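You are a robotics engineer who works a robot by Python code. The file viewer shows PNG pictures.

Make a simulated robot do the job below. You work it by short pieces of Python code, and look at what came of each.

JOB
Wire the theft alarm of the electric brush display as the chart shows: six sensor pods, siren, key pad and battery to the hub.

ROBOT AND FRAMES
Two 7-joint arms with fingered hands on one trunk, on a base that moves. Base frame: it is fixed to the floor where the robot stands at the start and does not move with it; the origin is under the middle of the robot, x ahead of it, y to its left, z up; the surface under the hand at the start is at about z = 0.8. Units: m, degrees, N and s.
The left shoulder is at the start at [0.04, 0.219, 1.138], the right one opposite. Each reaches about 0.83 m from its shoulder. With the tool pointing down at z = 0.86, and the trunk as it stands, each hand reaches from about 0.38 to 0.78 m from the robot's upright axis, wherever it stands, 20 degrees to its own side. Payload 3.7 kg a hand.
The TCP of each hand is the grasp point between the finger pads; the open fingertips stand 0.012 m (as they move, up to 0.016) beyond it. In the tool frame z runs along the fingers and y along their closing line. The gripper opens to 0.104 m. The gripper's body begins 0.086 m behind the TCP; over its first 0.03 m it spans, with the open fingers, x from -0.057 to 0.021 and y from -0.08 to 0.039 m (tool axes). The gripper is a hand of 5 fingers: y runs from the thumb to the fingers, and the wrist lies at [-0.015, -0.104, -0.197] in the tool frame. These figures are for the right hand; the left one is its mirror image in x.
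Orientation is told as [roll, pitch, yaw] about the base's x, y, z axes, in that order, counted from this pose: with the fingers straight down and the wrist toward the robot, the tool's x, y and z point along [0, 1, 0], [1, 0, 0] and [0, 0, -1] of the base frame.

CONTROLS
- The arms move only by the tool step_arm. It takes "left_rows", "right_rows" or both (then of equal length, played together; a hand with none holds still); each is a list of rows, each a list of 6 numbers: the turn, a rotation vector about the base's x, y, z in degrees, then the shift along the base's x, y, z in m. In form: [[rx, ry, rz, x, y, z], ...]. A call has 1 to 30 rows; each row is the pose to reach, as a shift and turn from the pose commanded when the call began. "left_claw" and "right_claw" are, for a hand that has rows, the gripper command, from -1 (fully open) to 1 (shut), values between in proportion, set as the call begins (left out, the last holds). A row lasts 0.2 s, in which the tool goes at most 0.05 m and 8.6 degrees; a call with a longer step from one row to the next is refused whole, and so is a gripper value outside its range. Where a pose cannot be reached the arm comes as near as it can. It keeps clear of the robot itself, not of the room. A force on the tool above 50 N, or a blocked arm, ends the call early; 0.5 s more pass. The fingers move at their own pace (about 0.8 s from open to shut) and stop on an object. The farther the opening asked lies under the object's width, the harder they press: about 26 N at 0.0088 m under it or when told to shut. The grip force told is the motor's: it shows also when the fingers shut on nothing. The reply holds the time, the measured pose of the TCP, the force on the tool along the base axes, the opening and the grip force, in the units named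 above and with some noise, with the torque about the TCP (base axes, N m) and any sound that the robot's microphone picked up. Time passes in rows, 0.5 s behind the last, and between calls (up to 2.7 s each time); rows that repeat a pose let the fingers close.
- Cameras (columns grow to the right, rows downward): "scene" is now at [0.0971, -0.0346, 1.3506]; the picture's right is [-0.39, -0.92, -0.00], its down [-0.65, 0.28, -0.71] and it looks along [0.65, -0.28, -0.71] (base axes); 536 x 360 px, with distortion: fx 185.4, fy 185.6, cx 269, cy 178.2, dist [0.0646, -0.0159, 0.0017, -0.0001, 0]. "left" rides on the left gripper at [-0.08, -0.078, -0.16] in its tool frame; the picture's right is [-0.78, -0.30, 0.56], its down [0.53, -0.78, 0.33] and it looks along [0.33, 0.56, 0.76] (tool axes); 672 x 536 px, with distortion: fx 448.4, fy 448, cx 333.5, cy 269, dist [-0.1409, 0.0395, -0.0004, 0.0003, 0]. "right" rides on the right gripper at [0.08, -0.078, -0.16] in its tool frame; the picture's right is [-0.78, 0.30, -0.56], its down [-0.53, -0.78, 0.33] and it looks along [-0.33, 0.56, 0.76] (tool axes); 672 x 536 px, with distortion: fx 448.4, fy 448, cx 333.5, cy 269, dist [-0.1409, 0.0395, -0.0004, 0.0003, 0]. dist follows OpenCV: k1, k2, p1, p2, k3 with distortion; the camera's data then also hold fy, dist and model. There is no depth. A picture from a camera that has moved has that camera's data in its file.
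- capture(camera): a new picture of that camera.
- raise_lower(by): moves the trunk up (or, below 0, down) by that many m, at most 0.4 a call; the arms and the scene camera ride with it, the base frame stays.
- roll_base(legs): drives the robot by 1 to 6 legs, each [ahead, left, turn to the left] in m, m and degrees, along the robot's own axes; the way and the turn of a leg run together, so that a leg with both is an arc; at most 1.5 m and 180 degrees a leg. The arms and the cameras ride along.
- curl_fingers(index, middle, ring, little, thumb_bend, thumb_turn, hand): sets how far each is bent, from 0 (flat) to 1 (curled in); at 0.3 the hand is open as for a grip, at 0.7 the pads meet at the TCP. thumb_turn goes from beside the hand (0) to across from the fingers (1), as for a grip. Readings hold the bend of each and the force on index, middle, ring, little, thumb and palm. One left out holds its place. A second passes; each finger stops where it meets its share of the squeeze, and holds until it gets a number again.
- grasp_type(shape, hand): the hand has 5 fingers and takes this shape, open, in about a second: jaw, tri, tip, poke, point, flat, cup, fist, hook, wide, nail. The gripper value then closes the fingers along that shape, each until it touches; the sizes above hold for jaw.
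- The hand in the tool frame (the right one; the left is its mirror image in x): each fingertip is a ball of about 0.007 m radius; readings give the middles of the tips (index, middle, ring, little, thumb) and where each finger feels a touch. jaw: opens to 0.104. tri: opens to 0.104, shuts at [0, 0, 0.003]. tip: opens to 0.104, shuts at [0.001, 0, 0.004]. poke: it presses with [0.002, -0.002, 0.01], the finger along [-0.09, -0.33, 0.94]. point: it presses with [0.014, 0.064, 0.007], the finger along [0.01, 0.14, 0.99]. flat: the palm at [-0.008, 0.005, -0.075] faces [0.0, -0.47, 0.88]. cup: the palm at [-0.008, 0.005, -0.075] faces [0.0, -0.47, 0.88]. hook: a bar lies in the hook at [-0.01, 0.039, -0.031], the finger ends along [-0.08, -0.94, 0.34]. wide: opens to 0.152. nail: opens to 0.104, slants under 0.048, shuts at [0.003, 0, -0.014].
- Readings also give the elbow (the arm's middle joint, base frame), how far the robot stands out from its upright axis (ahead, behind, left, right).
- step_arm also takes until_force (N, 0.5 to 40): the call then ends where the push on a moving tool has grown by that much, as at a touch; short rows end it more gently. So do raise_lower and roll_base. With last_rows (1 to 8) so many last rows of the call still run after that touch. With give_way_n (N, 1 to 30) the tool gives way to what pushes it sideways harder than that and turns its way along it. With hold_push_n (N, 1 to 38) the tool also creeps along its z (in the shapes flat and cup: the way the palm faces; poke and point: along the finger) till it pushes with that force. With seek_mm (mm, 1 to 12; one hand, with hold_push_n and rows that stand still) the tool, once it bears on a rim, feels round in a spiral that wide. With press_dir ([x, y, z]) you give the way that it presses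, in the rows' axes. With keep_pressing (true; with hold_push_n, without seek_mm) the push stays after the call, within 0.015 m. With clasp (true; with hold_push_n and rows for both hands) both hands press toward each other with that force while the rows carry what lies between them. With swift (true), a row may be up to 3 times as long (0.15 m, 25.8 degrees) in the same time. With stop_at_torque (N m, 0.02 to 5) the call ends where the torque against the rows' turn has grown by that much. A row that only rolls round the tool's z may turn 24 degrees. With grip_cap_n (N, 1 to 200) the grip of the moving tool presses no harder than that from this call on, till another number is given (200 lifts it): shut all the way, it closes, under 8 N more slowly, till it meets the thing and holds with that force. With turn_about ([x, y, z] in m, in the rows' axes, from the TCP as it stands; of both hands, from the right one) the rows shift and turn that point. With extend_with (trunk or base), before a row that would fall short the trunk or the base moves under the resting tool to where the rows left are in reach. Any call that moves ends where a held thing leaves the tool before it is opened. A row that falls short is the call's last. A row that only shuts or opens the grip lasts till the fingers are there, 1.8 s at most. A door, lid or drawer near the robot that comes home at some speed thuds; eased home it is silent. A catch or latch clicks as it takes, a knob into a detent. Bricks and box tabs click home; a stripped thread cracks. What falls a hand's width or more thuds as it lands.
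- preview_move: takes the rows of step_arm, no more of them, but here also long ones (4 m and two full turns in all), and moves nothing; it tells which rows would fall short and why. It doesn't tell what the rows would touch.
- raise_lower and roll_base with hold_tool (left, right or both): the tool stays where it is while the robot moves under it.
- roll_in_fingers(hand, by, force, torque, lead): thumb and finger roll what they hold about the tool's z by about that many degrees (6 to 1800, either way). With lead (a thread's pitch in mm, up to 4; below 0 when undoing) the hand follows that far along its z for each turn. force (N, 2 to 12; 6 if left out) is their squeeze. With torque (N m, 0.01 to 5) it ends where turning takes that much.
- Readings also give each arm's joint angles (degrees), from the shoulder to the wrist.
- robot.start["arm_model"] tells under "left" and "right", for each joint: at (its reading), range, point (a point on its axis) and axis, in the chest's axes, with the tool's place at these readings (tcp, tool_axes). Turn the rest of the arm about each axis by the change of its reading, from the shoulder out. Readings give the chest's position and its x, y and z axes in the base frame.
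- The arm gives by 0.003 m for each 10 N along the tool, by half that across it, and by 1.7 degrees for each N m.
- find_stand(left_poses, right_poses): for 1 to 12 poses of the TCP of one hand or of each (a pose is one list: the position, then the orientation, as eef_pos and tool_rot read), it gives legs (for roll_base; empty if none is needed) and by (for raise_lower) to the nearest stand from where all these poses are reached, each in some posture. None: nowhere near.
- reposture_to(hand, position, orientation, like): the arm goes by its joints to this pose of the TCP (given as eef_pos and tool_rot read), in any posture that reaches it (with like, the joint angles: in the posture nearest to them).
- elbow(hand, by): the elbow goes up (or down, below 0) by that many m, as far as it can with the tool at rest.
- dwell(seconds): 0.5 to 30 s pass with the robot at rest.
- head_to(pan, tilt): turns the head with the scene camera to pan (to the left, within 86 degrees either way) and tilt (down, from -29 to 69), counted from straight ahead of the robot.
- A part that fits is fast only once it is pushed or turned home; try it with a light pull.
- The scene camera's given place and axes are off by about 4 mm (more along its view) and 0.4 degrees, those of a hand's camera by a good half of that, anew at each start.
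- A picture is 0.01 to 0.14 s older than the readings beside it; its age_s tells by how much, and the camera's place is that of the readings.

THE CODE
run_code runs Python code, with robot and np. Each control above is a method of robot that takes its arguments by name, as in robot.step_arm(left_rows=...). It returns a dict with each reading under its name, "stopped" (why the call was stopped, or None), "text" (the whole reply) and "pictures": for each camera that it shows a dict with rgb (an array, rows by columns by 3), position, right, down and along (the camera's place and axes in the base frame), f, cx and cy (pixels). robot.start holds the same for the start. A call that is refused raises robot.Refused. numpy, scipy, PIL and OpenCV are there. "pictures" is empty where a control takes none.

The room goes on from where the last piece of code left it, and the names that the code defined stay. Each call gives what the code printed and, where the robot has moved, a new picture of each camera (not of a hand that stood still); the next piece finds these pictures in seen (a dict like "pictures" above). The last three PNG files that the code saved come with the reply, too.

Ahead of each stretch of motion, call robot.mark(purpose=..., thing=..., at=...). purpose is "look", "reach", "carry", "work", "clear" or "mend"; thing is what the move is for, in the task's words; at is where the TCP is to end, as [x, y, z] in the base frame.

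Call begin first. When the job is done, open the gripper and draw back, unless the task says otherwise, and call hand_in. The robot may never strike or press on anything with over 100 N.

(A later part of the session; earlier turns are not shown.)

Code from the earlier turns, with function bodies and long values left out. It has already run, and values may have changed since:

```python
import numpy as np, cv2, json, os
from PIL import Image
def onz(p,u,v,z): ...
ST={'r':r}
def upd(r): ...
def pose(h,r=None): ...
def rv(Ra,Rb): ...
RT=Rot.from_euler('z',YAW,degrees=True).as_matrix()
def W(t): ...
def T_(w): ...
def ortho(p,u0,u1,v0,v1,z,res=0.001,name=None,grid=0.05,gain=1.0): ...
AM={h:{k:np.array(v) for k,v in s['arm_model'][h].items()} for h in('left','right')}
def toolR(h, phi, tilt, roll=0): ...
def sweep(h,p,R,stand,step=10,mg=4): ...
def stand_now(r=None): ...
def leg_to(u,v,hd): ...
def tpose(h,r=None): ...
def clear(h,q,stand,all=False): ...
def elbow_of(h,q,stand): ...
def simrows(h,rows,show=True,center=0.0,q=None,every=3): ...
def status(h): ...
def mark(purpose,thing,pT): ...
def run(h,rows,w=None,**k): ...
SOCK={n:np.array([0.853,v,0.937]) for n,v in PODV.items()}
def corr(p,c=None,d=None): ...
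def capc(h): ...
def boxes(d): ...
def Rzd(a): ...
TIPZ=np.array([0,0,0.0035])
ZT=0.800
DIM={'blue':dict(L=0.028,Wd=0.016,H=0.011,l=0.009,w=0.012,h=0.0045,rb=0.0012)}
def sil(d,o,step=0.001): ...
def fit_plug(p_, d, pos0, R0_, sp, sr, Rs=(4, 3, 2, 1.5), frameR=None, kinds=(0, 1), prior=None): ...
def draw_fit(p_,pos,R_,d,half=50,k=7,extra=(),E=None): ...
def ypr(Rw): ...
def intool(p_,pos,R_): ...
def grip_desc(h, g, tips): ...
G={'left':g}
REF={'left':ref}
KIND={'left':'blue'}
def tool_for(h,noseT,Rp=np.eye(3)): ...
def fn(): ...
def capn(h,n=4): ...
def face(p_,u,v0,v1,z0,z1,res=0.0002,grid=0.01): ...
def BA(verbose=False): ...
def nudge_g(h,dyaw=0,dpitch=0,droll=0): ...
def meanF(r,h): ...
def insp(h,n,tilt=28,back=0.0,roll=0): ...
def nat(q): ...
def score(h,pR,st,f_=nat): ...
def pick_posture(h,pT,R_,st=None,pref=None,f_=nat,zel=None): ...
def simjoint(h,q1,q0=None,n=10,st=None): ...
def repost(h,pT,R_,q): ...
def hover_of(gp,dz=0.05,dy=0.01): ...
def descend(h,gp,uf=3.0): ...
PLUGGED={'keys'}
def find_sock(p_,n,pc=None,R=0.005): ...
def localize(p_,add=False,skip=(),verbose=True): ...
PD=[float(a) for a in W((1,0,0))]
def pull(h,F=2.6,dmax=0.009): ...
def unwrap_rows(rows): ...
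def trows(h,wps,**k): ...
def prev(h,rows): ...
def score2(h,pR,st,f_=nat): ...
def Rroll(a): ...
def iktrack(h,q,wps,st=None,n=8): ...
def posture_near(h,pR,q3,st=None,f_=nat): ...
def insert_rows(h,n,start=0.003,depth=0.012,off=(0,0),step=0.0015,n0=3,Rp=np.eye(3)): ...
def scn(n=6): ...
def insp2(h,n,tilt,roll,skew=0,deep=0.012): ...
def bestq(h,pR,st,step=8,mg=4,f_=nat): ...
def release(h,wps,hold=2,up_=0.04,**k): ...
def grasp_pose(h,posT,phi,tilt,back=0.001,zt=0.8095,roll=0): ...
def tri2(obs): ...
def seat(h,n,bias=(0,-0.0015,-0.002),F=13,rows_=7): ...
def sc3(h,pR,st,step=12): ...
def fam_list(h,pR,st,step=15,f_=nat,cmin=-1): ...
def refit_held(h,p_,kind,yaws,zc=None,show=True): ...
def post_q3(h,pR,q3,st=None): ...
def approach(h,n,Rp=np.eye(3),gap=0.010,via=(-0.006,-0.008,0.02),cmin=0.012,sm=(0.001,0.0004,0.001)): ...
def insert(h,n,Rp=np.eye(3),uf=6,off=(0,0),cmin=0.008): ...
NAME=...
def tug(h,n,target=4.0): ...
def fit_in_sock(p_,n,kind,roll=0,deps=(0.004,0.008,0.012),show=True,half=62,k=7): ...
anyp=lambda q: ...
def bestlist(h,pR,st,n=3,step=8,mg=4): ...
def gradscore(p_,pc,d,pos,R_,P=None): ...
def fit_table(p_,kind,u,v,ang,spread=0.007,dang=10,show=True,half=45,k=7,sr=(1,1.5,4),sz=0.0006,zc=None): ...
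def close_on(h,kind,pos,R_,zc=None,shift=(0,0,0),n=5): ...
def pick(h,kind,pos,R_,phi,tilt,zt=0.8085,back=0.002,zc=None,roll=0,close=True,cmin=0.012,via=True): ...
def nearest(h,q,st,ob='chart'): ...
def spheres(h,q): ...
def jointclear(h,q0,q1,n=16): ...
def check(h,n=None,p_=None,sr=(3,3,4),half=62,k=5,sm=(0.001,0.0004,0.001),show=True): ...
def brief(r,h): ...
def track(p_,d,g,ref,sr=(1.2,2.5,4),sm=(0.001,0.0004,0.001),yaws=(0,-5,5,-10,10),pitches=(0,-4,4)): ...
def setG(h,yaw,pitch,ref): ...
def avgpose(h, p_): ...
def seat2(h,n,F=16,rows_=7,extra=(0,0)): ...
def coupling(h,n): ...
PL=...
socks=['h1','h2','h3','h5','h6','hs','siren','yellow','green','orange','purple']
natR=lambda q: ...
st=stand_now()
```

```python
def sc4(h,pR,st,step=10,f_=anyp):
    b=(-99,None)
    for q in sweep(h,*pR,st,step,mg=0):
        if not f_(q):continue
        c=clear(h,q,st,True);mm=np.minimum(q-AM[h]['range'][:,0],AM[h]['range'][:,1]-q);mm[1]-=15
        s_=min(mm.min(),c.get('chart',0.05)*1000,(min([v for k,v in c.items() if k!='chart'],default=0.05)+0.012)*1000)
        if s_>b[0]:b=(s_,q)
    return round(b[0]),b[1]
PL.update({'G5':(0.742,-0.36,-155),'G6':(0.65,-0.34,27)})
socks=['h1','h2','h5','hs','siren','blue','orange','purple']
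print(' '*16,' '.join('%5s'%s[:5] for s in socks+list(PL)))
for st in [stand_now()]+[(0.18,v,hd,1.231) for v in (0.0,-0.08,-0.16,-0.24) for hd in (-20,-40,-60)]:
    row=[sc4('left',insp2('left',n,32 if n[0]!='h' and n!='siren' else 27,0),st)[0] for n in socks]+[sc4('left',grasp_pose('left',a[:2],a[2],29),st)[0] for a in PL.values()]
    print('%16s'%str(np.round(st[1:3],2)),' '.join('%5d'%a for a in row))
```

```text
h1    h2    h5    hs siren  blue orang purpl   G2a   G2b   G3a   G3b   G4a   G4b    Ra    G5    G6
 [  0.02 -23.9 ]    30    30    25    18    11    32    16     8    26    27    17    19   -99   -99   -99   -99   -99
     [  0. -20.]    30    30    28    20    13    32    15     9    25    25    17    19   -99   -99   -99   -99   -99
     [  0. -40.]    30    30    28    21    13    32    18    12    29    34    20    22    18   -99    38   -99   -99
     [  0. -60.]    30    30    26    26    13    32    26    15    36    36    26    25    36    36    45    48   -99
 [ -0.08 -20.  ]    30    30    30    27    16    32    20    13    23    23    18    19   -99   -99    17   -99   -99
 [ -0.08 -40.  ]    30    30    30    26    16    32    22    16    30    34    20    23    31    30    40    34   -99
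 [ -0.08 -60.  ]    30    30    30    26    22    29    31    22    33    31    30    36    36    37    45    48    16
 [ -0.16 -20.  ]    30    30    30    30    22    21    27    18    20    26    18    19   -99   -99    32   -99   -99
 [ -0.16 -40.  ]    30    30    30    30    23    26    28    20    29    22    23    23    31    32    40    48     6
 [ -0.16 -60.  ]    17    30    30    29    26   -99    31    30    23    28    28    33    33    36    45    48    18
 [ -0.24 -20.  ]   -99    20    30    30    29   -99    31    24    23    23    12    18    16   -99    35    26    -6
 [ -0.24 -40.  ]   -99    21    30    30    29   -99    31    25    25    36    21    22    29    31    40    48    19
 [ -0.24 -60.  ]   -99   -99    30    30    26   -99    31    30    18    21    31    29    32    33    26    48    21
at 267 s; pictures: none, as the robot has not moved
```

```python
ST2=(0.18,-0.08,-60,1.231)
for k in('G3a','G2a','Ra'):
    print(k);fam_list('left',grasp_pose('left',PL[k][:2],PL[k][2],29),ST2,18,anyp,0.008)
for n,t in(('h1',27),('blue',32),('h3',27),('purple',32)):
    print(n);fam_list('left',insp2('left',n,t,0),ST2,24,anyp,0.012)
Rr=capc('right');Image.fromarray(Rr['rgb']).save(fn());print(T_(Rr['position']),T_(Rr['along']))
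for uv in[(360,370),(372,530),(405,470),(500,480),(420,520)]:print(uv,[T_(onz(Rr,*uv,z)).round(2).tolist() for z in(0.0,0.4,0.8)])
```

```text
G3a
     [  24    5   73   89  -68 -105  133] [ 0.5  -0.1   0.95] -
     [ 36   3  86  89 -81 -92 130] [ 0.51 -0.15  0.98] -
     [ 48   3  99  89 -94 -79 129] [ 0.54 -0.19  1.02] -
     [  60    6  111   89 -107  -66  131] [ 0.57 -0.21  1.07] -
     [  70   12  123   89 -122  -54  138] [ 0.6  -0.21  1.12] -
     [ -32   69    4   89   66 -107 -142] [0.63 0.18 1.13] -
     [  80   19  133   89 -142  -45  149] [ 0.64 -0.19  1.17] -
     [ -29   81  -13   89   79  -94 -138] [0.66 0.16 1.17] -
G2a
     [  37   14  110   94  -83 -105  145] [ 0.56 -0.11  0.98] -
     [ 49  20 119  94 -95 -91 144] [ 0.6  -0.13  1.03] -
     [  60   27  128   94 -107  -78  147] [ 0.64 -0.13  1.08] -
     [ -59   46   39   94   80 -109 -118] [0.51 0.27 1.11] -
     [ 121  134 -141   94   80 -109 -118] [0.51 0.27 1.11] -
     [  71   35  135   94 -121  -65  153] [ 0.67 -0.11  1.14] -
     [  82   44  141   94 -138  -55  163] [ 0.7  -0.07  1.19] -
     [  94  114 -145   94  104  -82 -119] [0.59 0.24 1.21] -
     [  68  104 -133   94  117  -69 -124] [0.63 0.21 1.24] -
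     [   6   99  -85   94  132  -58 -133] [0.66 0.16 1.26] -
     [ -49  105  -44   94  152  -49 -146] [0.69 0.1  1.27] -
     [ 131   75  136   94  152  -49 -146] [0.69 0.1  1.27] -
Ra
     [   1   34   13   86   78 -104  -55] [0.56 0.07 0.97] -
     [ -1  46   0  86  91 -92 -54] [0.6  0.1  1.01] -
     [  1  58 -15  86 104 -79 -56] [0.63 0.11 1.06] -
     [ 13  68 -39  86 119 -67 -61] [0.66 0.1  1.11] -
     [  74   -1  121   86  -79 -104 -143] [ 0.55 -0.26  1.14] -
     [ 45  74 -84  86 135 -57 -69] [0.69 0.08 1.16] -
     [  83    6  134   86  -92  -91 -144] [ 0.59 -0.25  1.18] -
     [  82   70 -133   86  156  -50  -82] [0.7  0.04 1.2 ] -
h1
     [-20  32 115  61  -2 -53  51] [0.5  0.17 0.99] -
     [ -8  38 129  61 -12 -51  35] [0.55 0.14 0.99] -
     [-33  28 100  61   9 -52  67] [0.46 0.21 1.01] -
     [  3  46 143  61 -23 -48  19] [0.59 0.12 1.02] -
     [-46  28  85  61  20 -49  82] [0.44 0.25 1.04] -
     [-59  30  71  61  29 -44  98] [0.43 0.28 1.09] 0.044
     [ 109  145 -124   61   37  -37  114] [0.45 0.3  1.14] 0.037
     [  98  137 -138   61   43  -29  132] [0.48 0.3  1.19] 0.038
     [113  95 119  61 -41 -17 -57] [0.64 0.19 1.2 ] -
blue
     [-31  45 120  51   3 -56  53] [0.54 0.22 1.05] -
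     [149 135 -60  51   3 -56  53] [0.54 0.22 1.05] -
     [-19  51 134  51 -11 -55  40] [0.58 0.19 1.06] -
     [161 129 -46  51 -11 -55  40] [0.58 0.19 1.06] -
     [-43  41 107  51  17 -54  65] [0.51 0.25 1.07] -
     [137 139 -73  51  17 -54  65] [0.51 0.25 1.07] -
     [-56  40  93  51  31 -50  78] [0.48 0.27 1.1 ] 0.046
     [124 140 -87  51  31 -50  78] [0.48 0.27 1.1 ] 0.046
     [ 111  140 -100   51   44  -43   89] [0.47 0.29 1.14] 0.047
     [  99  137 -114   51   58  -35  100] [0.48 0.3  1.19] -
     [  87  132 -127   51   71  -25  109] [0.5  0.29 1.23] -
     [  75  125 -140   51   88  -15  115] [0.54 0.28 1.26] -
h3
     [ -1  25 114  81 -13 -60  46] [0.51 0.08 0.95] -
     [-17  20 101  81  -4 -62  64] [0.46 0.14 0.95] -
     [ 14  32 125  81 -21 -55  27] [0.57 0.04 0.98] -
     [-33  19  87  81   5 -62  82] [0.42 0.19 0.98] -
     [ 28  42 136  81 -27 -49   9] [0.63 0.03 1.02] -
     [-48  22  74  81  14 -59 101] [0.4  0.25 1.04] -
     [ 42  53 144  81 -30 -41 -12] [0.67 0.03 1.09] -
     [-64  27  62  81  22 -54 119] [0.41 0.29 1.1 ] -
     [ 102  144 -129   81   28  -48  138] [0.44 0.3  1.17] -
     [ 89  78 138  81 -20 -26 -65] [0.69 0.11 1.21] -
     [  88  134 -139   81   30  -40  159] [0.49 0.3  1.22] -
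     [   6   98 -120   81   -2  -23 -105] [0.66 0.17 1.26] -
purple
     [ 10  11  61 116 -39 -94  82] [ 0.49 -0.02  0.93] -
     [  -7   22   52  116  -25 -105  100] [0.49 0.08 0.94] -
     [ 28   3  73 116 -50 -79  67] [ 0.5  -0.12  0.96] -
     [ -23   35   46  116   -6 -111  121] [0.51 0.17 0.99] -
     [ 48   0  87 116 -58 -62  54] [ 0.52 -0.2   1.02] -
     [ -42   49   44  116   13 -110  144] [0.54 0.23 1.07] -
     [ 138  131 -136  116   13 -110  144] [0.54 0.23 1.07] -
     [ 67   1 100 116 -61 -44  41] [ 0.56 -0.24  1.1 ] -
     [ 113  118 -129  116   31 -102  164] [0.58 0.24 1.17] -
     [ 86   7 113 116 -57 -26  22] [ 0.59 -0.25  1.2 ] -
     [103  16 124 116 -17 -11 -32] [ 0.63 -0.21  1.29] -
     [  11  112  -62  116   53  -73 -165] [0.65 0.16 1.34] -
     [ 120   28  132  116   51  -19 -113] [ 0.65 -0.13  1.35] -
     [ -22  124  -46  116   59  -56 -153] [0.66 0.07 1.38] -
     [ 158   56  134  116   59  -56 -153] [0.66 0.07 1.38] -
     [ -43  138  -44  116   61  -37 -138] [ 0.67 -0.04  1.39] -
     [ 137   42  136  116   61  -37 -138] [ 0.67 -0.04  1.39] -
[ 0.2582 -0.3267  1.429 ] [ 0.3716 -0.5288 -0.7631]
(360, 370) [[0.54, -1.42, 0.0], [0.46, -1.12, 0.4], [0.38, -0.81, 0.8]]
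(372, 530) [[-0.05, -1.44, 0.0], [0.03, -1.13, 0.4], [0.12, -0.81, 0.8]]
(405, 470) [[0.15, -1.62, 0.0], [0.18, -1.26, 0.4], [0.21, -0.9, 0.8]]
(500, 480) [[0.05, -2.22, 0.0], [0.11, -1.69, 0.4], [0.17, -1.16, 0.8]]
(420, 520) [[-0.05, -1.68, 0.0], [0.03, -1.3, 0.4], [0.12, -0.92, 0.8]]
at 267 s; pictures: v093.png
```

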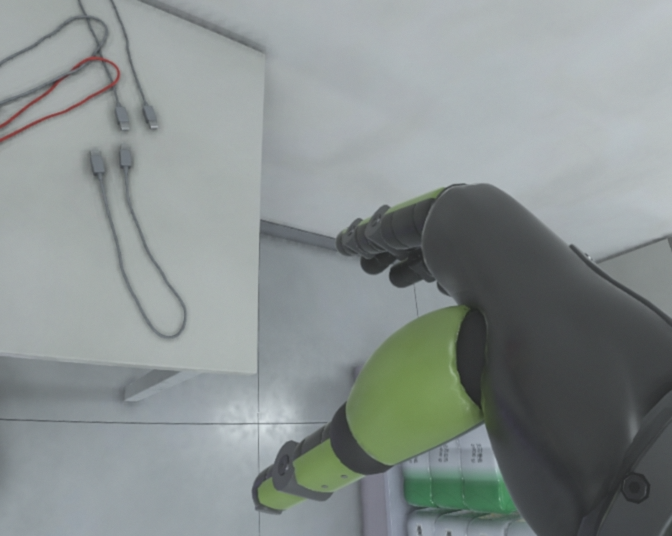

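```python
park=(np.array([0.64,0.32,0.96]),toolR('left',15,28))
rows=release('left',[park],vmax=0.04,blend=0.03)
mark('clear','HUB 4 plug',park[0])
r=run('left',rows,w=0.030)
leg=leg_to(0.178,-0.08,-60);print(leg)
mark('reach','next grey lead',(0.73,0.11,0.87))
r=upd(robot.roll_base(legs=[leg]));brief(r,'left');status('left');print(stand_now())
Lh=localize(capn('left'),add=False)
```

```text
sim [   8.   -0.   21.  132.  -52. -113.   84.] (0.021, 'row') 10
 t 271.6 stop:  | F [ 0.7  0.2 -0.3] w 0.0312 ff [0.0, 0.1, 0.0, 0.0, 0.0, 0.0] q [6, 2, 21, 132, -49, -115, 86]
 T [0.6374 0.3215 0.9583] ptr [15.1 27.8 -0.1] elb [0.356 0.205 0.918] {}
[0.07375617364881171, -0.07540563389310623, -36.19999999999999]
 t 274.2 stop:  | F [0.  0.3 0.3] w 0.0312 ff [0.1, 0.1, 0.0, 0.0, 0.1, 0.0] q [6, 2, 21, 132, -49, -115, 86]
 T [ 0.7255 -0.1187  0.9574] ptr [-21.8  27.8  -0.1] elb [ 0.428 -0.044  0.918] {}
(np.float64(0.17561642054387339), np.float64(-0.08012485778681544), -60.6, np.float64(1.2298999999999998))
loc [ 0.8 -0.1  0.3] [-0.   -0.05 -0.04] {'orange': 0.1, 'purple': 0.1, 'siren': 0.1}
at 274 s; pictures: scene, right, left
```

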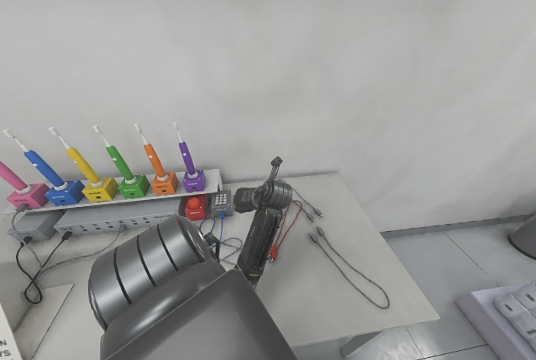

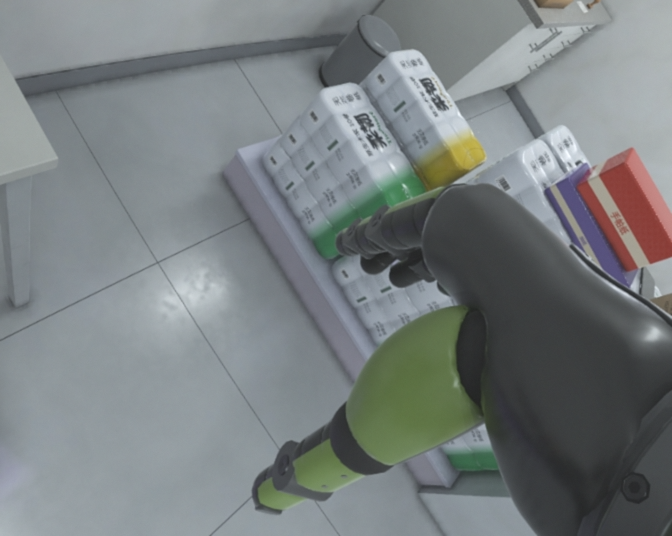

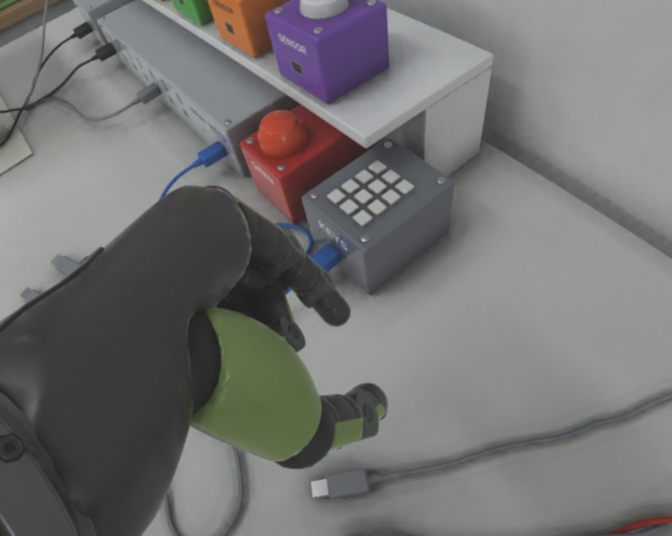

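```python
st=stand_now();q0=np.array(ST['r']['left_joint angles'],float)
gp=grasp_pose('left',(0.743,0.1275),59,29);hv=hover_of(gp)
for q3 in(85,97):
    qb=post_q3('left',hv,q3);print(qb.round());simjoint('left',qb,q0,n=5)
    q1,w=iktrack('left',qb,[gp]);print(q1.round(),w,clear('left',q1,st,True))
    for wp in [(gp[0]+[-0.01,0.01,0.06],gp[1]),(np.array([0.72,0.25,0.93]),toolR('left',35,29)),(np.array([0.74,0.46,0.95]),toolR('left',0,28)),insp2('left','h1',27,0,deep=-0.012),insp2('left','h1',27,0,deep=0.014)]:
        q1,w=iktrack('left',q1,[wp]);print('   ',q1.round(),w,elbow_of('left',q1,st).round(2))
```

```text
[ 41.   0.  84.  96. -87. -94. 125.]
  0.0 [ 0.726 -0.117  0.958] [-22.  28.  -0.] [ 0.43 -0.04  0.92] (0.058, 'table')
  0.2 [ 0.771 -0.056  0.967] [-1. 33. -2.] [ 0.45 -0.07  0.93] (0.066, 'table')
  0.4 [0.79  0.006 0.961] [18. 36. -4.] [ 0.47 -0.1   0.94] (0.078, 'table')
  0.6 [0.786 0.059 0.938] [35. 35. -5.] [ 0.48 -0.13  0.95] (0.072, 'pod_purple')
  0.8 [0.766 0.091 0.902] [49. 33. -3.] [ 0.5  -0.15  0.97] (0.061, 'row')
  1.0 [0.738 0.099 0.856] [59. 29. -0.] [ 0.51 -0.18  0.99] (0.041, 'row')
[ 37.   3.  88.  89. -83. -90. 129.] (0.026, 'row') {'table': 0.036, 'shelf': 0.045, 'row': 0.026, 'pod_purple': 0.027, 'br_purple': 0.038}
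    [ 40.   3.  86. 100. -86. -93. 118.] (0.028, 'row') [ 0.52 -0.16  0.99]
    [ 29.  10.  93. 118. -62. -83.  76.] (0.05, 'br_purple') [ 0.53 -0.1   0.96]
    [ -4.  35. 126.  92. -10. -77.  31.] (0.046, 'chart') [0.54 0.11 0.98]
    [ -9.  35. 131.  64. -10. -53.  33.] (0.042, 'row') [0.53 0.14 0.98]
    [ -9.  39. 130.  59. -13. -51.  36.] (0.016, 'row') [0.54 0.14 1.  ]
[ 54.   1.  97.  96. -99. -80. 125.]
  0.0 [ 0.726 -0.117  0.958] [-22.  28.  -0.] [ 0.43 -0.04  0.92] (0.058, 'table')
  0.2 [ 0.783 -0.044  0.984] [ 2. 37. -2.] [ 0.46 -0.08  0.93] (0.07, 'table')
  0.4 [0.802 0.032 0.985] [23. 41. -5.] [ 0.48 -0.12  0.95] (0.09, 'table')
  0.6 [0.791 0.089 0.96 ] [40. 39. -6.] [ 0.5  -0.16  0.98] (0.057, 'pod_purple')
  0.8 [0.766 0.113 0.914] [53. 35. -4.] [ 0.52 -0.19  1.01] (0.053, 'br_purple')
  1.0 [0.738 0.099 0.857] [59. 29. -0.] [ 0.53 -0.22  1.04] (0.041, 'row')
[ 49.   4. 101.  89. -95. -77. 128.] (0.026, 'row') {'table': 0.036, 'shelf': 0.045, 'row': 0.026, 'pod_purple': 0.027, 'br_purple': 0.038}
    [ 53.   4.  97. 100. -97. -78. 118.] (0.028, 'row') [ 0.54 -0.21  1.04]
    [ 48.  13. 102. 118. -70. -65.  68.] (0.05, 'br_purple') [ 0.57 -0.16  1.02]
    [ 12.  45. 133.  92. -21. -73.  14.] (0.046, 'chart') [0.61 0.08 1.02]
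    [  1.  44. 144.  64. -19. -50.  17.] (0.042, 'row') [0.58 0.12 1.01]
    [  1.  47. 144.  59. -23. -47.  21.] (0.016, 'row') [0.59 0.12 1.02]
at 274 s; pictures: none, as the robot has not moved
```

```python
qb=post_q3('left',hv,86)
mark('reach','plug of the second grey lead',hv[0])
r=repost('left',*hv,qb)
Lh=localize(capn('left'))
ortho(corr(Lh),0.66,0.81,0.04,0.22,0.806,0.00025,fn(),grid=0.01)
pos,R_=fit_table(Lh,'grey',0.743,0.1275,59,spread=0.004,dang=5,k=5)
```

```text
t 277.2 stop:  | F [-0.6  0.7 -0.3] w 0.0311 ff [0.1, 0.0, 0.1, 0.1, 0.1, 0.0] q [42, 0, 85, 96, -88, -93, 124]
 T [0.7371 0.0985 0.8574] ptr [59. 29.  0.] elb [ 0.511 -0.181  0.999] {'row': 0.04}
no sockets seen
plug [0.7421 0.1286 0.8057] [57.9  0.6  0.2] 3.97 0.48
at 277 s; pictures: scene, left, v094.png, v095.png
```

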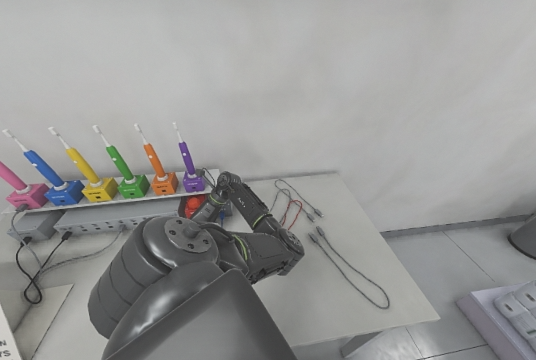

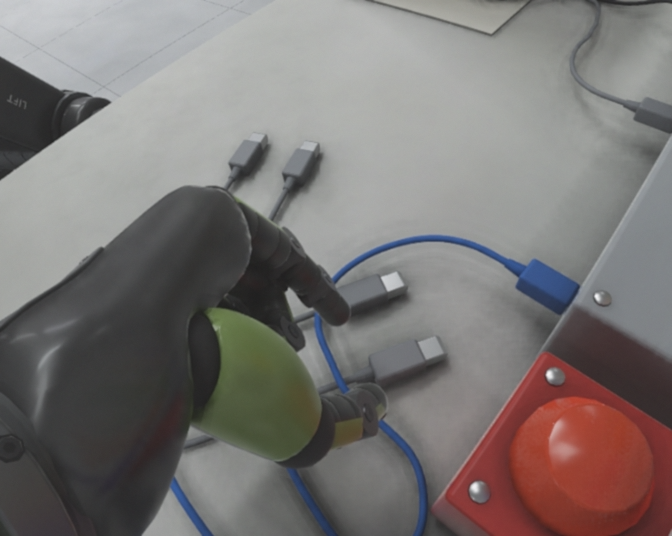

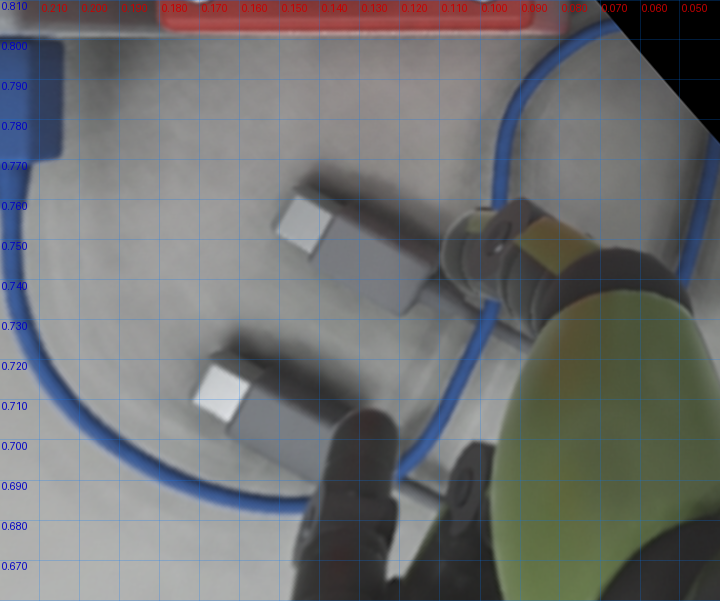

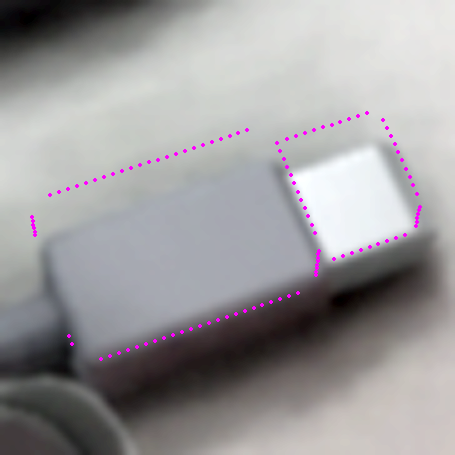

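```python
if 'sil0' not in globals(): sil0=sil
INNER=[True]
def sil(d,o,step=0.001):
    P,Nn,Kn=sil0(d,o,step)
    if not INNER[0]:return P,Nn,Kn
    A=[];N2=[];K2=[]
    for bi,(c,hs) in enumerate(boxes(d)):
        if bi==1 and d.get('round'):continue
        rho=d['rb'] if bi==0 else 0.0006
        for ax,a in((0,1),(1,0)):
            for sa in(-1,1):
                if bi==1 and a==0:continue
                if sa*(o[a]-c[a])<hs[a]+0.02 or o[2]<0.03:continue
                e=np.zeros(3);e[ax]=1;hl=hs[ax]-rho-0.0008
                for t in np.linspace(-hl,hl,max(2,int(2*hl/step)+1)):
                    x=c.copy();x[ax]+=t;x[a]+=sa*(hs[a]-0.2*rho);x[2]+=hs[2]-0.4*rho;n=np.cross(e,o-x);n/=np.linalg.norm(n);A.append(x);N2.append(n);K2.append(bi)
    if not A:return P,Nn,Kn
    return np.r_[P,A],np.r_[Nn,N2],np.r_[Kn,K2]
pos,R_=fit_table(Lh,'grey',0.743,0.1275,59,spread=0.006,dang=5,k=5)
```

```text
plug [0.7447 0.1268 0.8064] [56.7  1.5 -1.7] 4.15 0.5
at 277 s; pictures: v096.png
```

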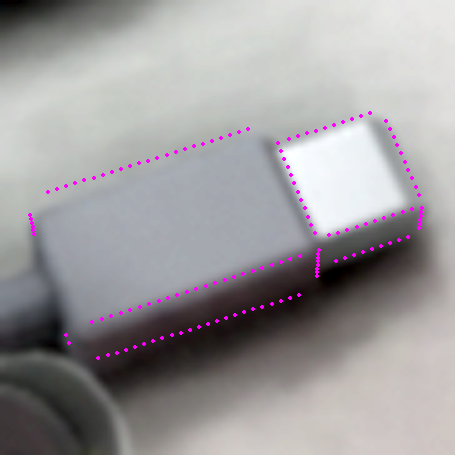

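```python
def pick(h,kind,pos,R_,phi,tilt,zt=0.8085,back=0.002,zc=None,roll=0,close=True,cmin=0.012,via=True):
    pT=T_(pos);gp=grasp_pose(h,pT,phi,tilt,back=back,zt=zt,roll=roll)
    rows=trows(h,([(gp[0]+[0,0,0.018]-gp[1][:,2]*0.002,gp[1])] if via else [])+[gp],vmax=0.009,blend=0.008);q,w=simrows(h,rows,show=False);print('sim',q.round(),w)
    if w[0]<cmin:print('NOT RUN');return pos,R_
    r=run(h,rows,until_force=2.5);y=ypr(R_);p_=capn(h)
    pos,R_=fit_table(p_,kind,pT[0],pT[1],y[0],spread=0.003,dang=2.5,show=False,zc=zc,sr=(1,1.5,4) if zc is None else (6,5,4))
    pp,RR=p_['tool'];tp=(pp+p_['tips'][[0,4]]@RR.T-pos)@R_;print('tips in plug',(tp*1000).round(1).tolist())
    m=tp.mean(0);zr=(T_(pose(h)[0]+pose(h)[1]@TIPZ)[2]-T_(pos)[2]+m[2])/2
    if abs(m[0])>0.007 or abs(m[1])>0.0045 or zr>0.0055 or not close:
        print('NOT CLOSING',zr);draw_fit(p_,pos,R_,DIM[kind],70,6).save(fn());return pos,R_
    sh=np.array([0,0,-max(0,zr-0.0035)])
    close_on(h,kind,pos,R_,zc=zc,shift=sh if np.linalg.norm(sh)>0.0008 else (0,0,0));return pos,R_
def refit_held(h,p_,kind,yaws,zc=None,show=True):
    d=DIM[kind];pp,RR=p_['tool'];mid=pp+RR@(p_['tips'][0]+p_['tips'][4])/2;out=[];zc=zc or ZT+d['H']/2;pc=corr(p_)
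    pr=lambda pos,R_:np.array([((mid-pos)@R_)[1]/0.0003])
    for yaw in yaws:
        for al in(-0.002,0.001,0.004):
            R1=RT@Rzd(yaw);p1=mid+R1[:,0]*al;p1[2]=zc
            a,b,i=fit_plug(p_,d,p1,R1,(0.003,0.0015,0.0008),(0.7,1.0,4),Rs=(2.5,1.5),prior=pr);out.append((gradscore(p_,pc,d,a,b)-0.02*(i['x'][1:5]**2).sum(),a,b,i))
    _,pos,R_,i=max(out,key=lambda a:a[0]);KIND[h]=kind;G[h]=intool(p_,pos,R_);REF[h]=(mid-pos)@R_;gd=grip_desc(h,G[h],p_['tips'])
    print('held',T_(pos),ypr(R_).round(1),round(i['score'],2),'ref',(REF[h]*1000).round(1),gd['ypr'])
    if show:draw_fit(p_,pos,R_,d,62,5).save(fn())
    ST['pic']=p_
pos,R_=pick('left','grey',pos,R_,57,29,back=0.001)
```

```text
sim [ 38.   2.  89.  90. -84. -88. 127.] (0.026, 'row')
 t 280.4 stop: stopped in row 9 (left hand): the force on the tool changed by as much | F [0.1 0.3 1.1] w 0.0312 ff [0.0, 0.0, 0.0, 0.0, 1.0, 0.1] q [38, 2, 89, 90, -84, -88, 127]
 T [0.7437 0.1229 0.8117] ptr [57.1 29.   0.1] elb [ 0.508 -0.16   0.982] {'table': 0.035, 'shelf': 0.045, 'row': 0.024, 'pod_purple': 0.025, 'br_purple': 0.037}
plug [0.7468 0.1257 0.8062] [57.9  2.4 -4. ] 4.92 0.66
tips in plug [[-0.5, 22.8, 4.7], [-1.1, -22.2, 3.1]]
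 t 282.7 stop:  | F [ 0.  -0.1  0. ] w 0.0145 ff [10.2, 0.0, 0.0, 0.0, 10.3, 0.0] q [38, 2, 89, 90, -84, -88, 127]
 T [0.7438 0.1232 0.8118] ptr [57.1 29.   0.1] elb [ 0.508 -0.16   0.982] {'table': 0.035, 'shelf': 0.045, 'row': 0.024, 'pod_purple': 0.025, 'br_purple': 0.037}
held [0.746  0.1267 0.8072] [54.9  1.8 -0. ] 0.44 ref [-0.6 -0.1  4. ] [-2.2  0.7 -0.2]
at 283 s; pictures: scene, left, v097.png
```

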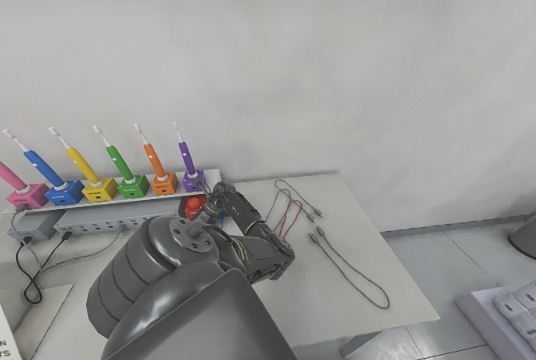

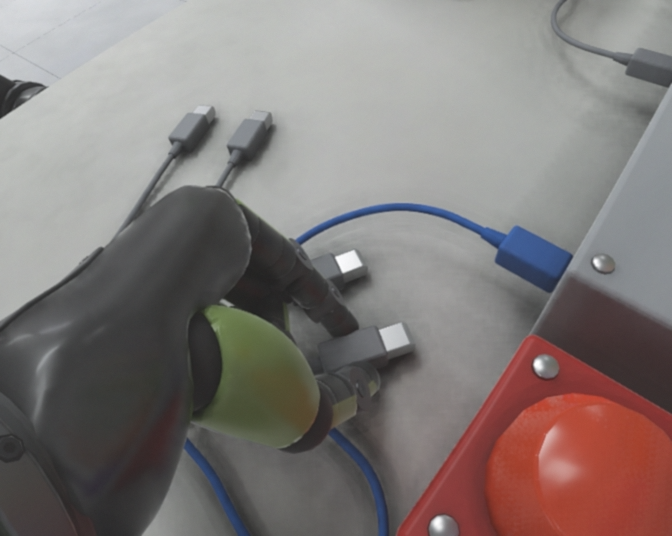

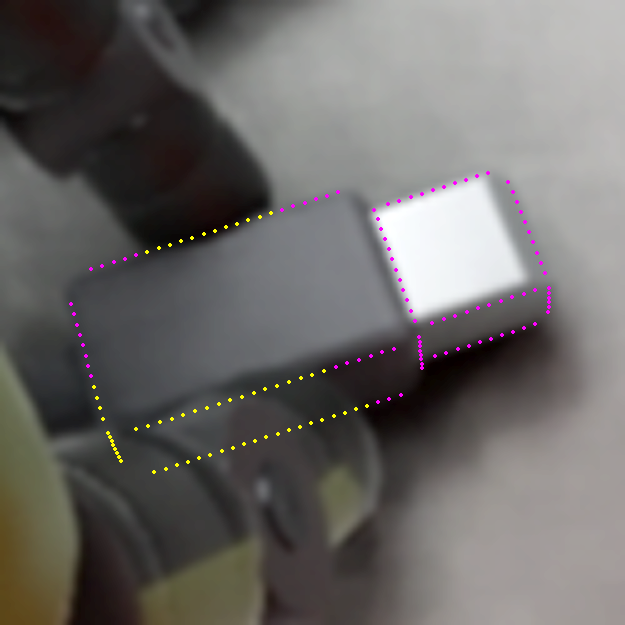

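```python
REF['left']=np.array([-0.0005,0,0.004]);p0,R0_=tpose('left')
pre=tool_for('left',SOCK['h1']-[0.010,0,0]);B_=(pre[0]+[-0.018,-0.012,0.03],pre[1])
rows=trows('left',[(p0+[0.002,0.01,0.03],R0_),(np.array([0.735,0.19,0.875]),toolR('left',48,29)),(np.array([0.725,0.30,0.905]),toolR('left',25,29)),(np.array([0.735,0.43,0.90]),toolR('left',4,28)),B_],vmax=0.035,wmax=7,blend=0.03)
q,w=simrows('left',rows,show=False);print(q.round(),w,len(rows),prev('left',rows))
if w[0]>0.018:
    mark('carry','grey lead plug to HUB 1',pre[0]);r=run('left',rows)
    Lh=localize(capn('left'),add=True);check('left','h1',Lh)
```

```text
[-10.  30. 126.  77.  -8. -62.  39.] (0.026, 'row') 14 every row is in reach
 t 286.7 stop:  | F [-0.3  0.3 -1.4] w 0.0124 ff [9.6, 0.1, 0.0, 0.1, 10.1, 0.0] q [-11, 29, 125, 76, -6, -61, 40]
 T [0.7432 0.4905 0.8617] ptr [ 2.1 27.2  0.2] elb [0.503 0.132 0.969] {'chart': 0.043}
loc [ 0.9 -0.2  0.5] [ 0.01 -0.03 -0.05] {'blue': 0.1, 'h1': 0.1, 'h2': 0.0, 'h3': 0.1}
fit 0.57 ypr [0.5 2.  0.4] nose-sock mm [-29.  -13.1  29.8] in pinch [-1.6  2.6  0.3] [-0.5 13.3  2.5] [ -0.6 -13.4   3. ]
at 287 s; pictures: scene, left, v098.png
```

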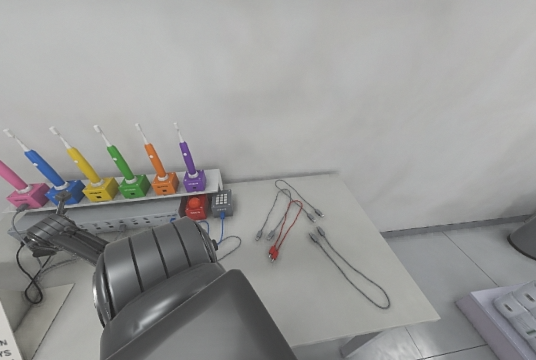

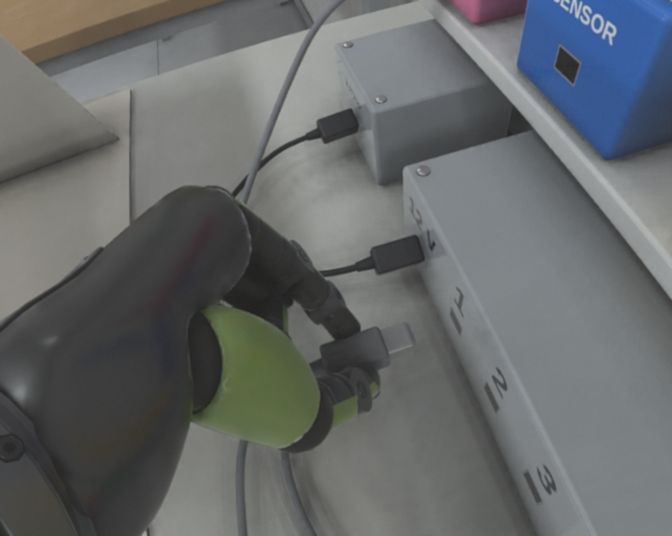

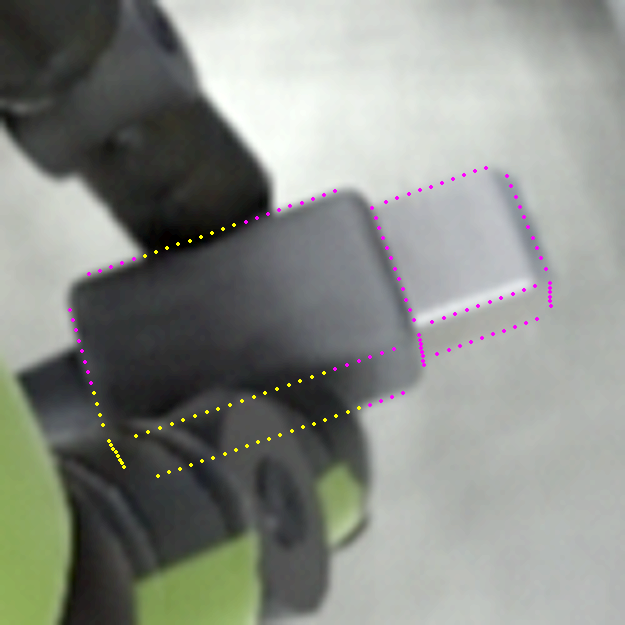

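```python
def insert_rows(h,n,start=0.004,depth=0.016,off=(0,0),step=0.002,n0=2,Rp=np.eye(3)):
    p0,R0_=ST['pic']['tool'];pa,Ra=tool_for(h,SOCK[n]+[-start,off[0],off[1]],Rp);w=rv(R0_,RT@Ra);da=W(pa)-p0
    n0=max(n0,int(np.ceil(np.linalg.norm(da)/0.0048)),int(np.ceil(np.linalg.norm(w)/4)));dT=T_(da);rows=[]
    for i in range(1,n0+1):
        t=i/n0;s_=1-(1-t)**1.4   # line up a little ahead of the advance
        rows.append([*(w*s_),*W((dT[0]*t if dT[0]>0 else dT[0]*s_,dT[1]*s_,dT[2]*s_))])
    m=int(np.ceil((start+depth)/step));rows+=[[*w,*(da+W(((start+depth)*i/m,0,0)))] for i in range(1,m+1)]
    return [[float(a) for a in r_] for r_ in rows]
def insert(h,n,Rp=np.eye(3),uf=8,off=(0,0),cmin=0.008):
    l=DIM[KIND[h]]['l'];rows=insert_rows(h,n,Rp=Rp,depth=l+0.003,off=off)
    q,w=simrows(h,rows,show=False);print('sim',q.round(),w,len(rows))
    if w[0]<cmin:print('NOT RUN');return
    mark('work','push the plug into '+NAME[n],tool_for(h,SOCK[n]+[l,0,0],Rp)[0])
    r=run(h,rows,until_force=uf)
    p_=capn(h);check(h,n,p_,sm=(0.002,0.0005,0.001));return p_
Lh=insert('left','h1')
```

```text
sim [-13.  36. 123.  59. -12. -53.  45.] (0.017, 'row') 19
 t 290.7 stop: stopped in row 14 (left hand): the force on the tool changed by as muc | F [-1.3  0.3  0.6] w 0.0123 ff [23.0, 0.0, 0.0, 0.1, 23.2, 0.0] q [-13, 34, 124, 62, -10, -54, 43]
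 T [0.772  0.5031 0.834 ] ptr [ 1.7 24.9  0. ] elb [0.522 0.149 0.986] {'row': 0.033}
fit 0.66 ypr [ 4.8  1.3 -0.2] nose-sock mm [-1.   2.2  2.6] in pinch [ 3.1  4.4 -0.3] [-0.1 12.5  2.7] [ -0.5 -10.8   3.8]
at 291 s; pictures: scene, left, v099.png
```

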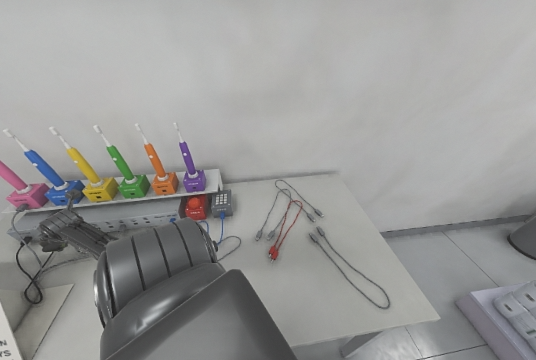

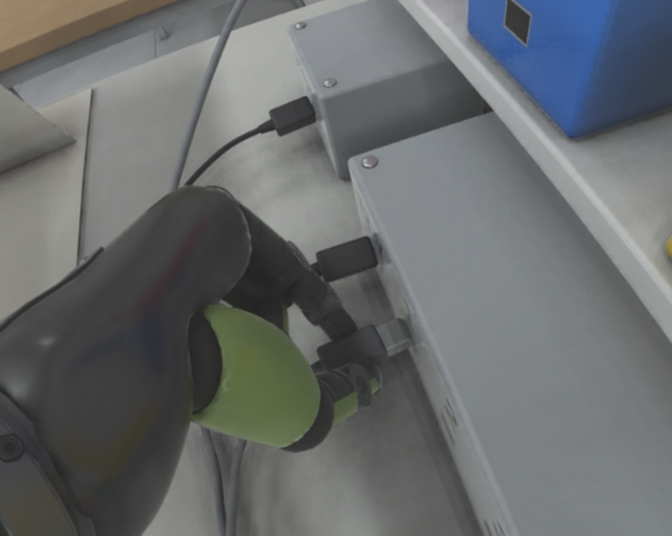

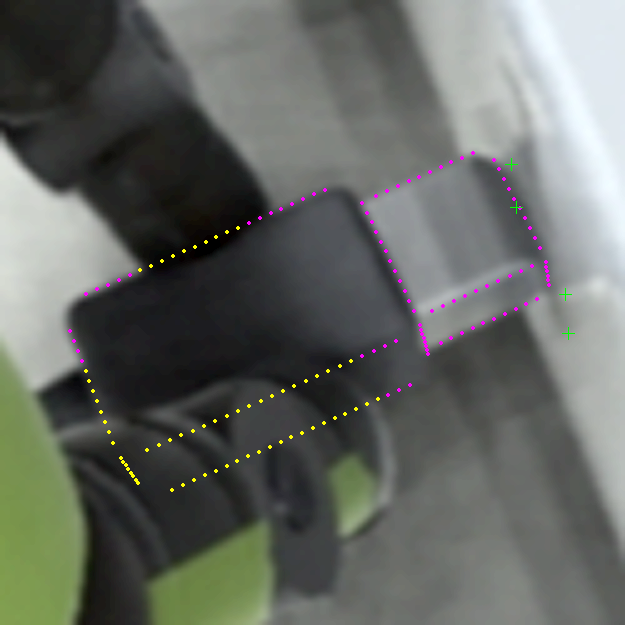

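```python
Lh=localize(Lh);check('left','h1',Lh,show=False);ST['pic']=avgpose('left',Lh)
def reinsert(h,n,Rp=np.eye(3),uf=8,start=0.003):
    l=DIM[KIND[h]]['l'];rows=insert_rows(h,n,Rp=Rp,start=start,depth=l+0.003,n0=3)
    q,w=simrows(h,rows,show=False);print('sim',q.round(),w,len(rows))
    r=run(h,rows,until_force=uf);p_=capn(h);check(h,n,p_,sm=(0.002,0.0005,0.001));return p_
Lh=reinsert('left','h1')
```

```text
loc [ 0.4 -0.4 -0.2] [-0.01 -0.   -0.02] {'blue': 0.0}
fit 0.66 ypr [ 4.3  2.3 -0.3] nose-sock mm [-0.5  1.6  2.6] in pinch [ 2.7  5.4 -0.3] [-0.2 12.3  3. ] [ -0.5 -10.9   4.1]
sim [-15.  37. 123.  57.  -9. -54.  40.] (0.017, 'row') 12
 t 292.9 stop: stopped in row 9 (left hand): the force on the tool changed by as much | F [-3.8  0.2 -0.6] w 0.011 ff [24.1, 0.0, 0.0, 0.1, 24.0, 0.0] q [-16, 35, 124, 60, -7, -55, 38]
 T [0.7717 0.5042 0.8343] ptr [-2.9 22.4 -0.3] elb [0.517 0.158 0.993] {'row': 0.032}
fit 0.62 ypr [ 0.3 -0.5 -0.3] nose-sock mm [-1.2  0.2 -1.1] in pinch [ 3.2  5.1 -0.2] [ 0.1 12.3  3.4] [  0.3 -11.8   3.1]
at 293 s; pictures: scene, left, v100.png
```

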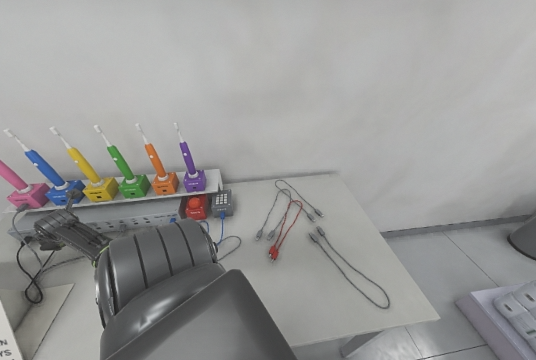

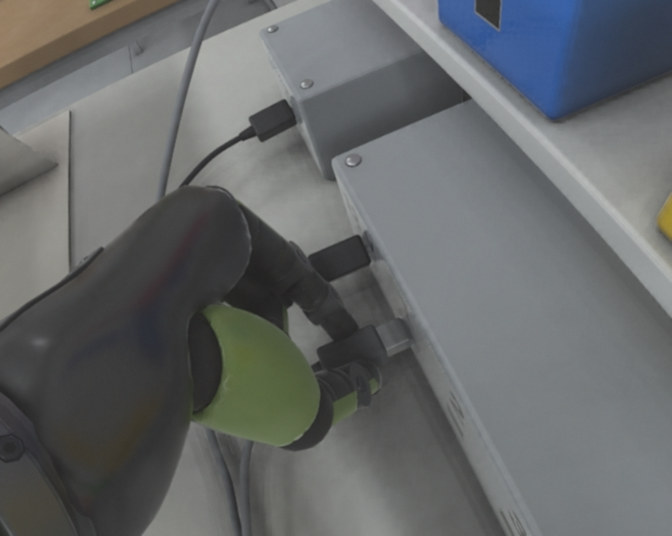

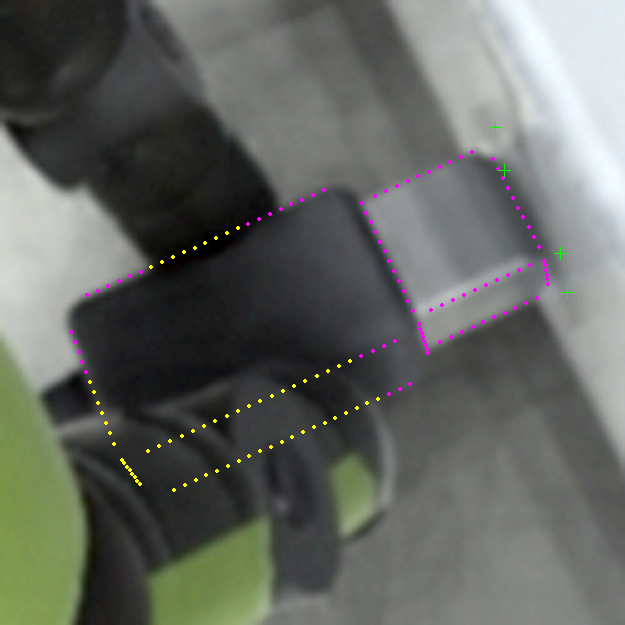

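```python
r=run('left',[[0.]*6]*3,hold_push_n=10,seek_mm=3,press_dir=PD)
Lh=localize(capn('left'),skip=('h1',));check('left','h1',Lh,sm=(0.002,0.0005,0.001))
```

```text
t 297.0 stop: stopped in row 3 (left hand): it sank and bears again, or is held from | F [-5.8 -1.3  0.9] w 0.0109 ff [24.0, 0.0, 0.0, 0.0, 24.9, 0.0] q [-17, 36, 123, 58, -7, -55, 38]
   > the left tool went since the first touch: [0.0088, -0.0023, 0.0016]
 T [0.7816 0.5059 0.8368] ptr [-3.6 22.7 -0.2] elb [0.522 0.164 0.998] {'row': 0.023}
loc [ 1.3 -0.2  0.5] [ 0.   -0.02 -0.03] {'blue': 0.1}
fit 0.42 ypr [-4.2 -1.  -0.4] nose-sock mm [ 7.4 -1.3  1.7] in pinch [-0.6  4.3 -0.1] [ 0.5 12.1  3.9] [ -0.2 -12.9   3.2]
at 297 s; pictures: scene, left, v101.png
```

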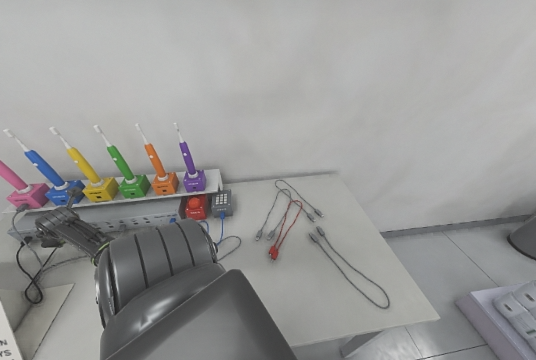

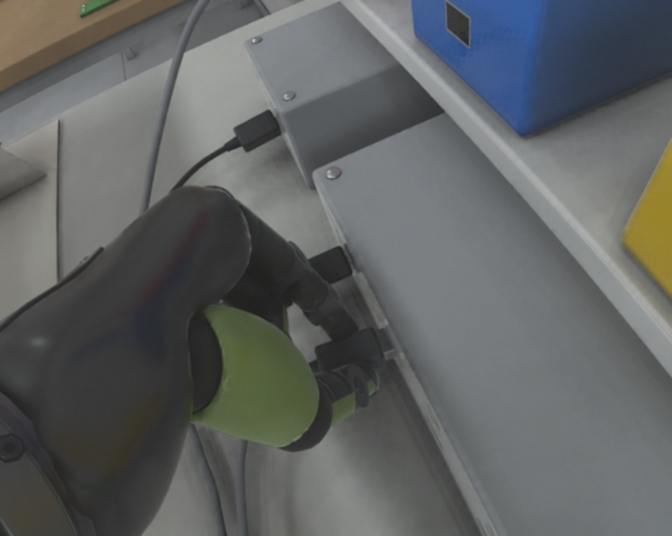

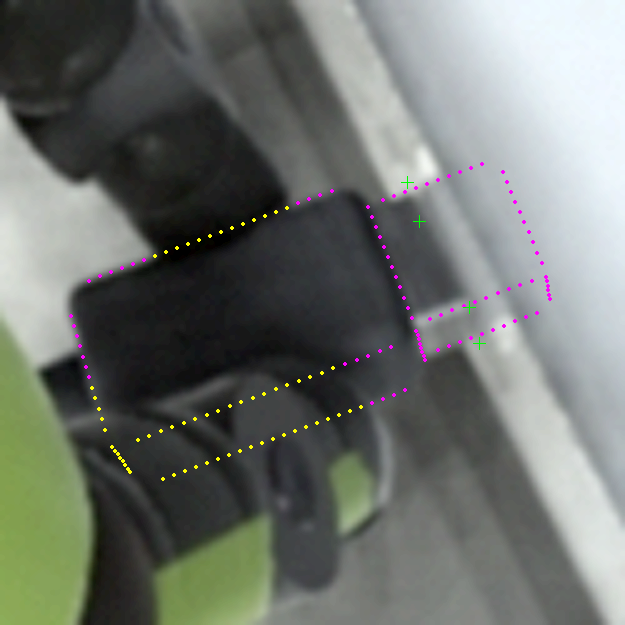

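```python
AIM={'grey':(-0.0007,0.0015),'red':(0,0)}
r=seat2('left','h1')
Lh=localize(capn('left'),skip=('h1',));pos,R_=fit_in_sock(Lh,'h1','grey',0,k=5)
```

```text
bias [ 0.     -0.0044 -0.0014]
 t 298.6 stop:  | F [-13.9   3.9   1.6] w 0.0111 ff [26.3, 0.1, 0.1, 0.1, 22.6, 0.1] q [-16, 37, 122, 57, -8, -54, 40]
   > heard: snap
 T [0.7861 0.5032 0.8358] ptr [-3.3 22.5 -0.1] elb [0.524 0.161 0.998] {'row': 0.019}
meanF [-11.2209   2.5567   2.28  ] M [0.0139 0.0246 0.06  ]
loc [ 0.1 -0.2 -0.2] [-0.01  0.   -0.  ] {'blue': 0.0}
insock 0.7 ypr [-0.2  1.4  0.6] nose-sock [12.9 -0.3  1.5] gap mm -0.9
at 299 s; pictures: scene, left, v102.png
```

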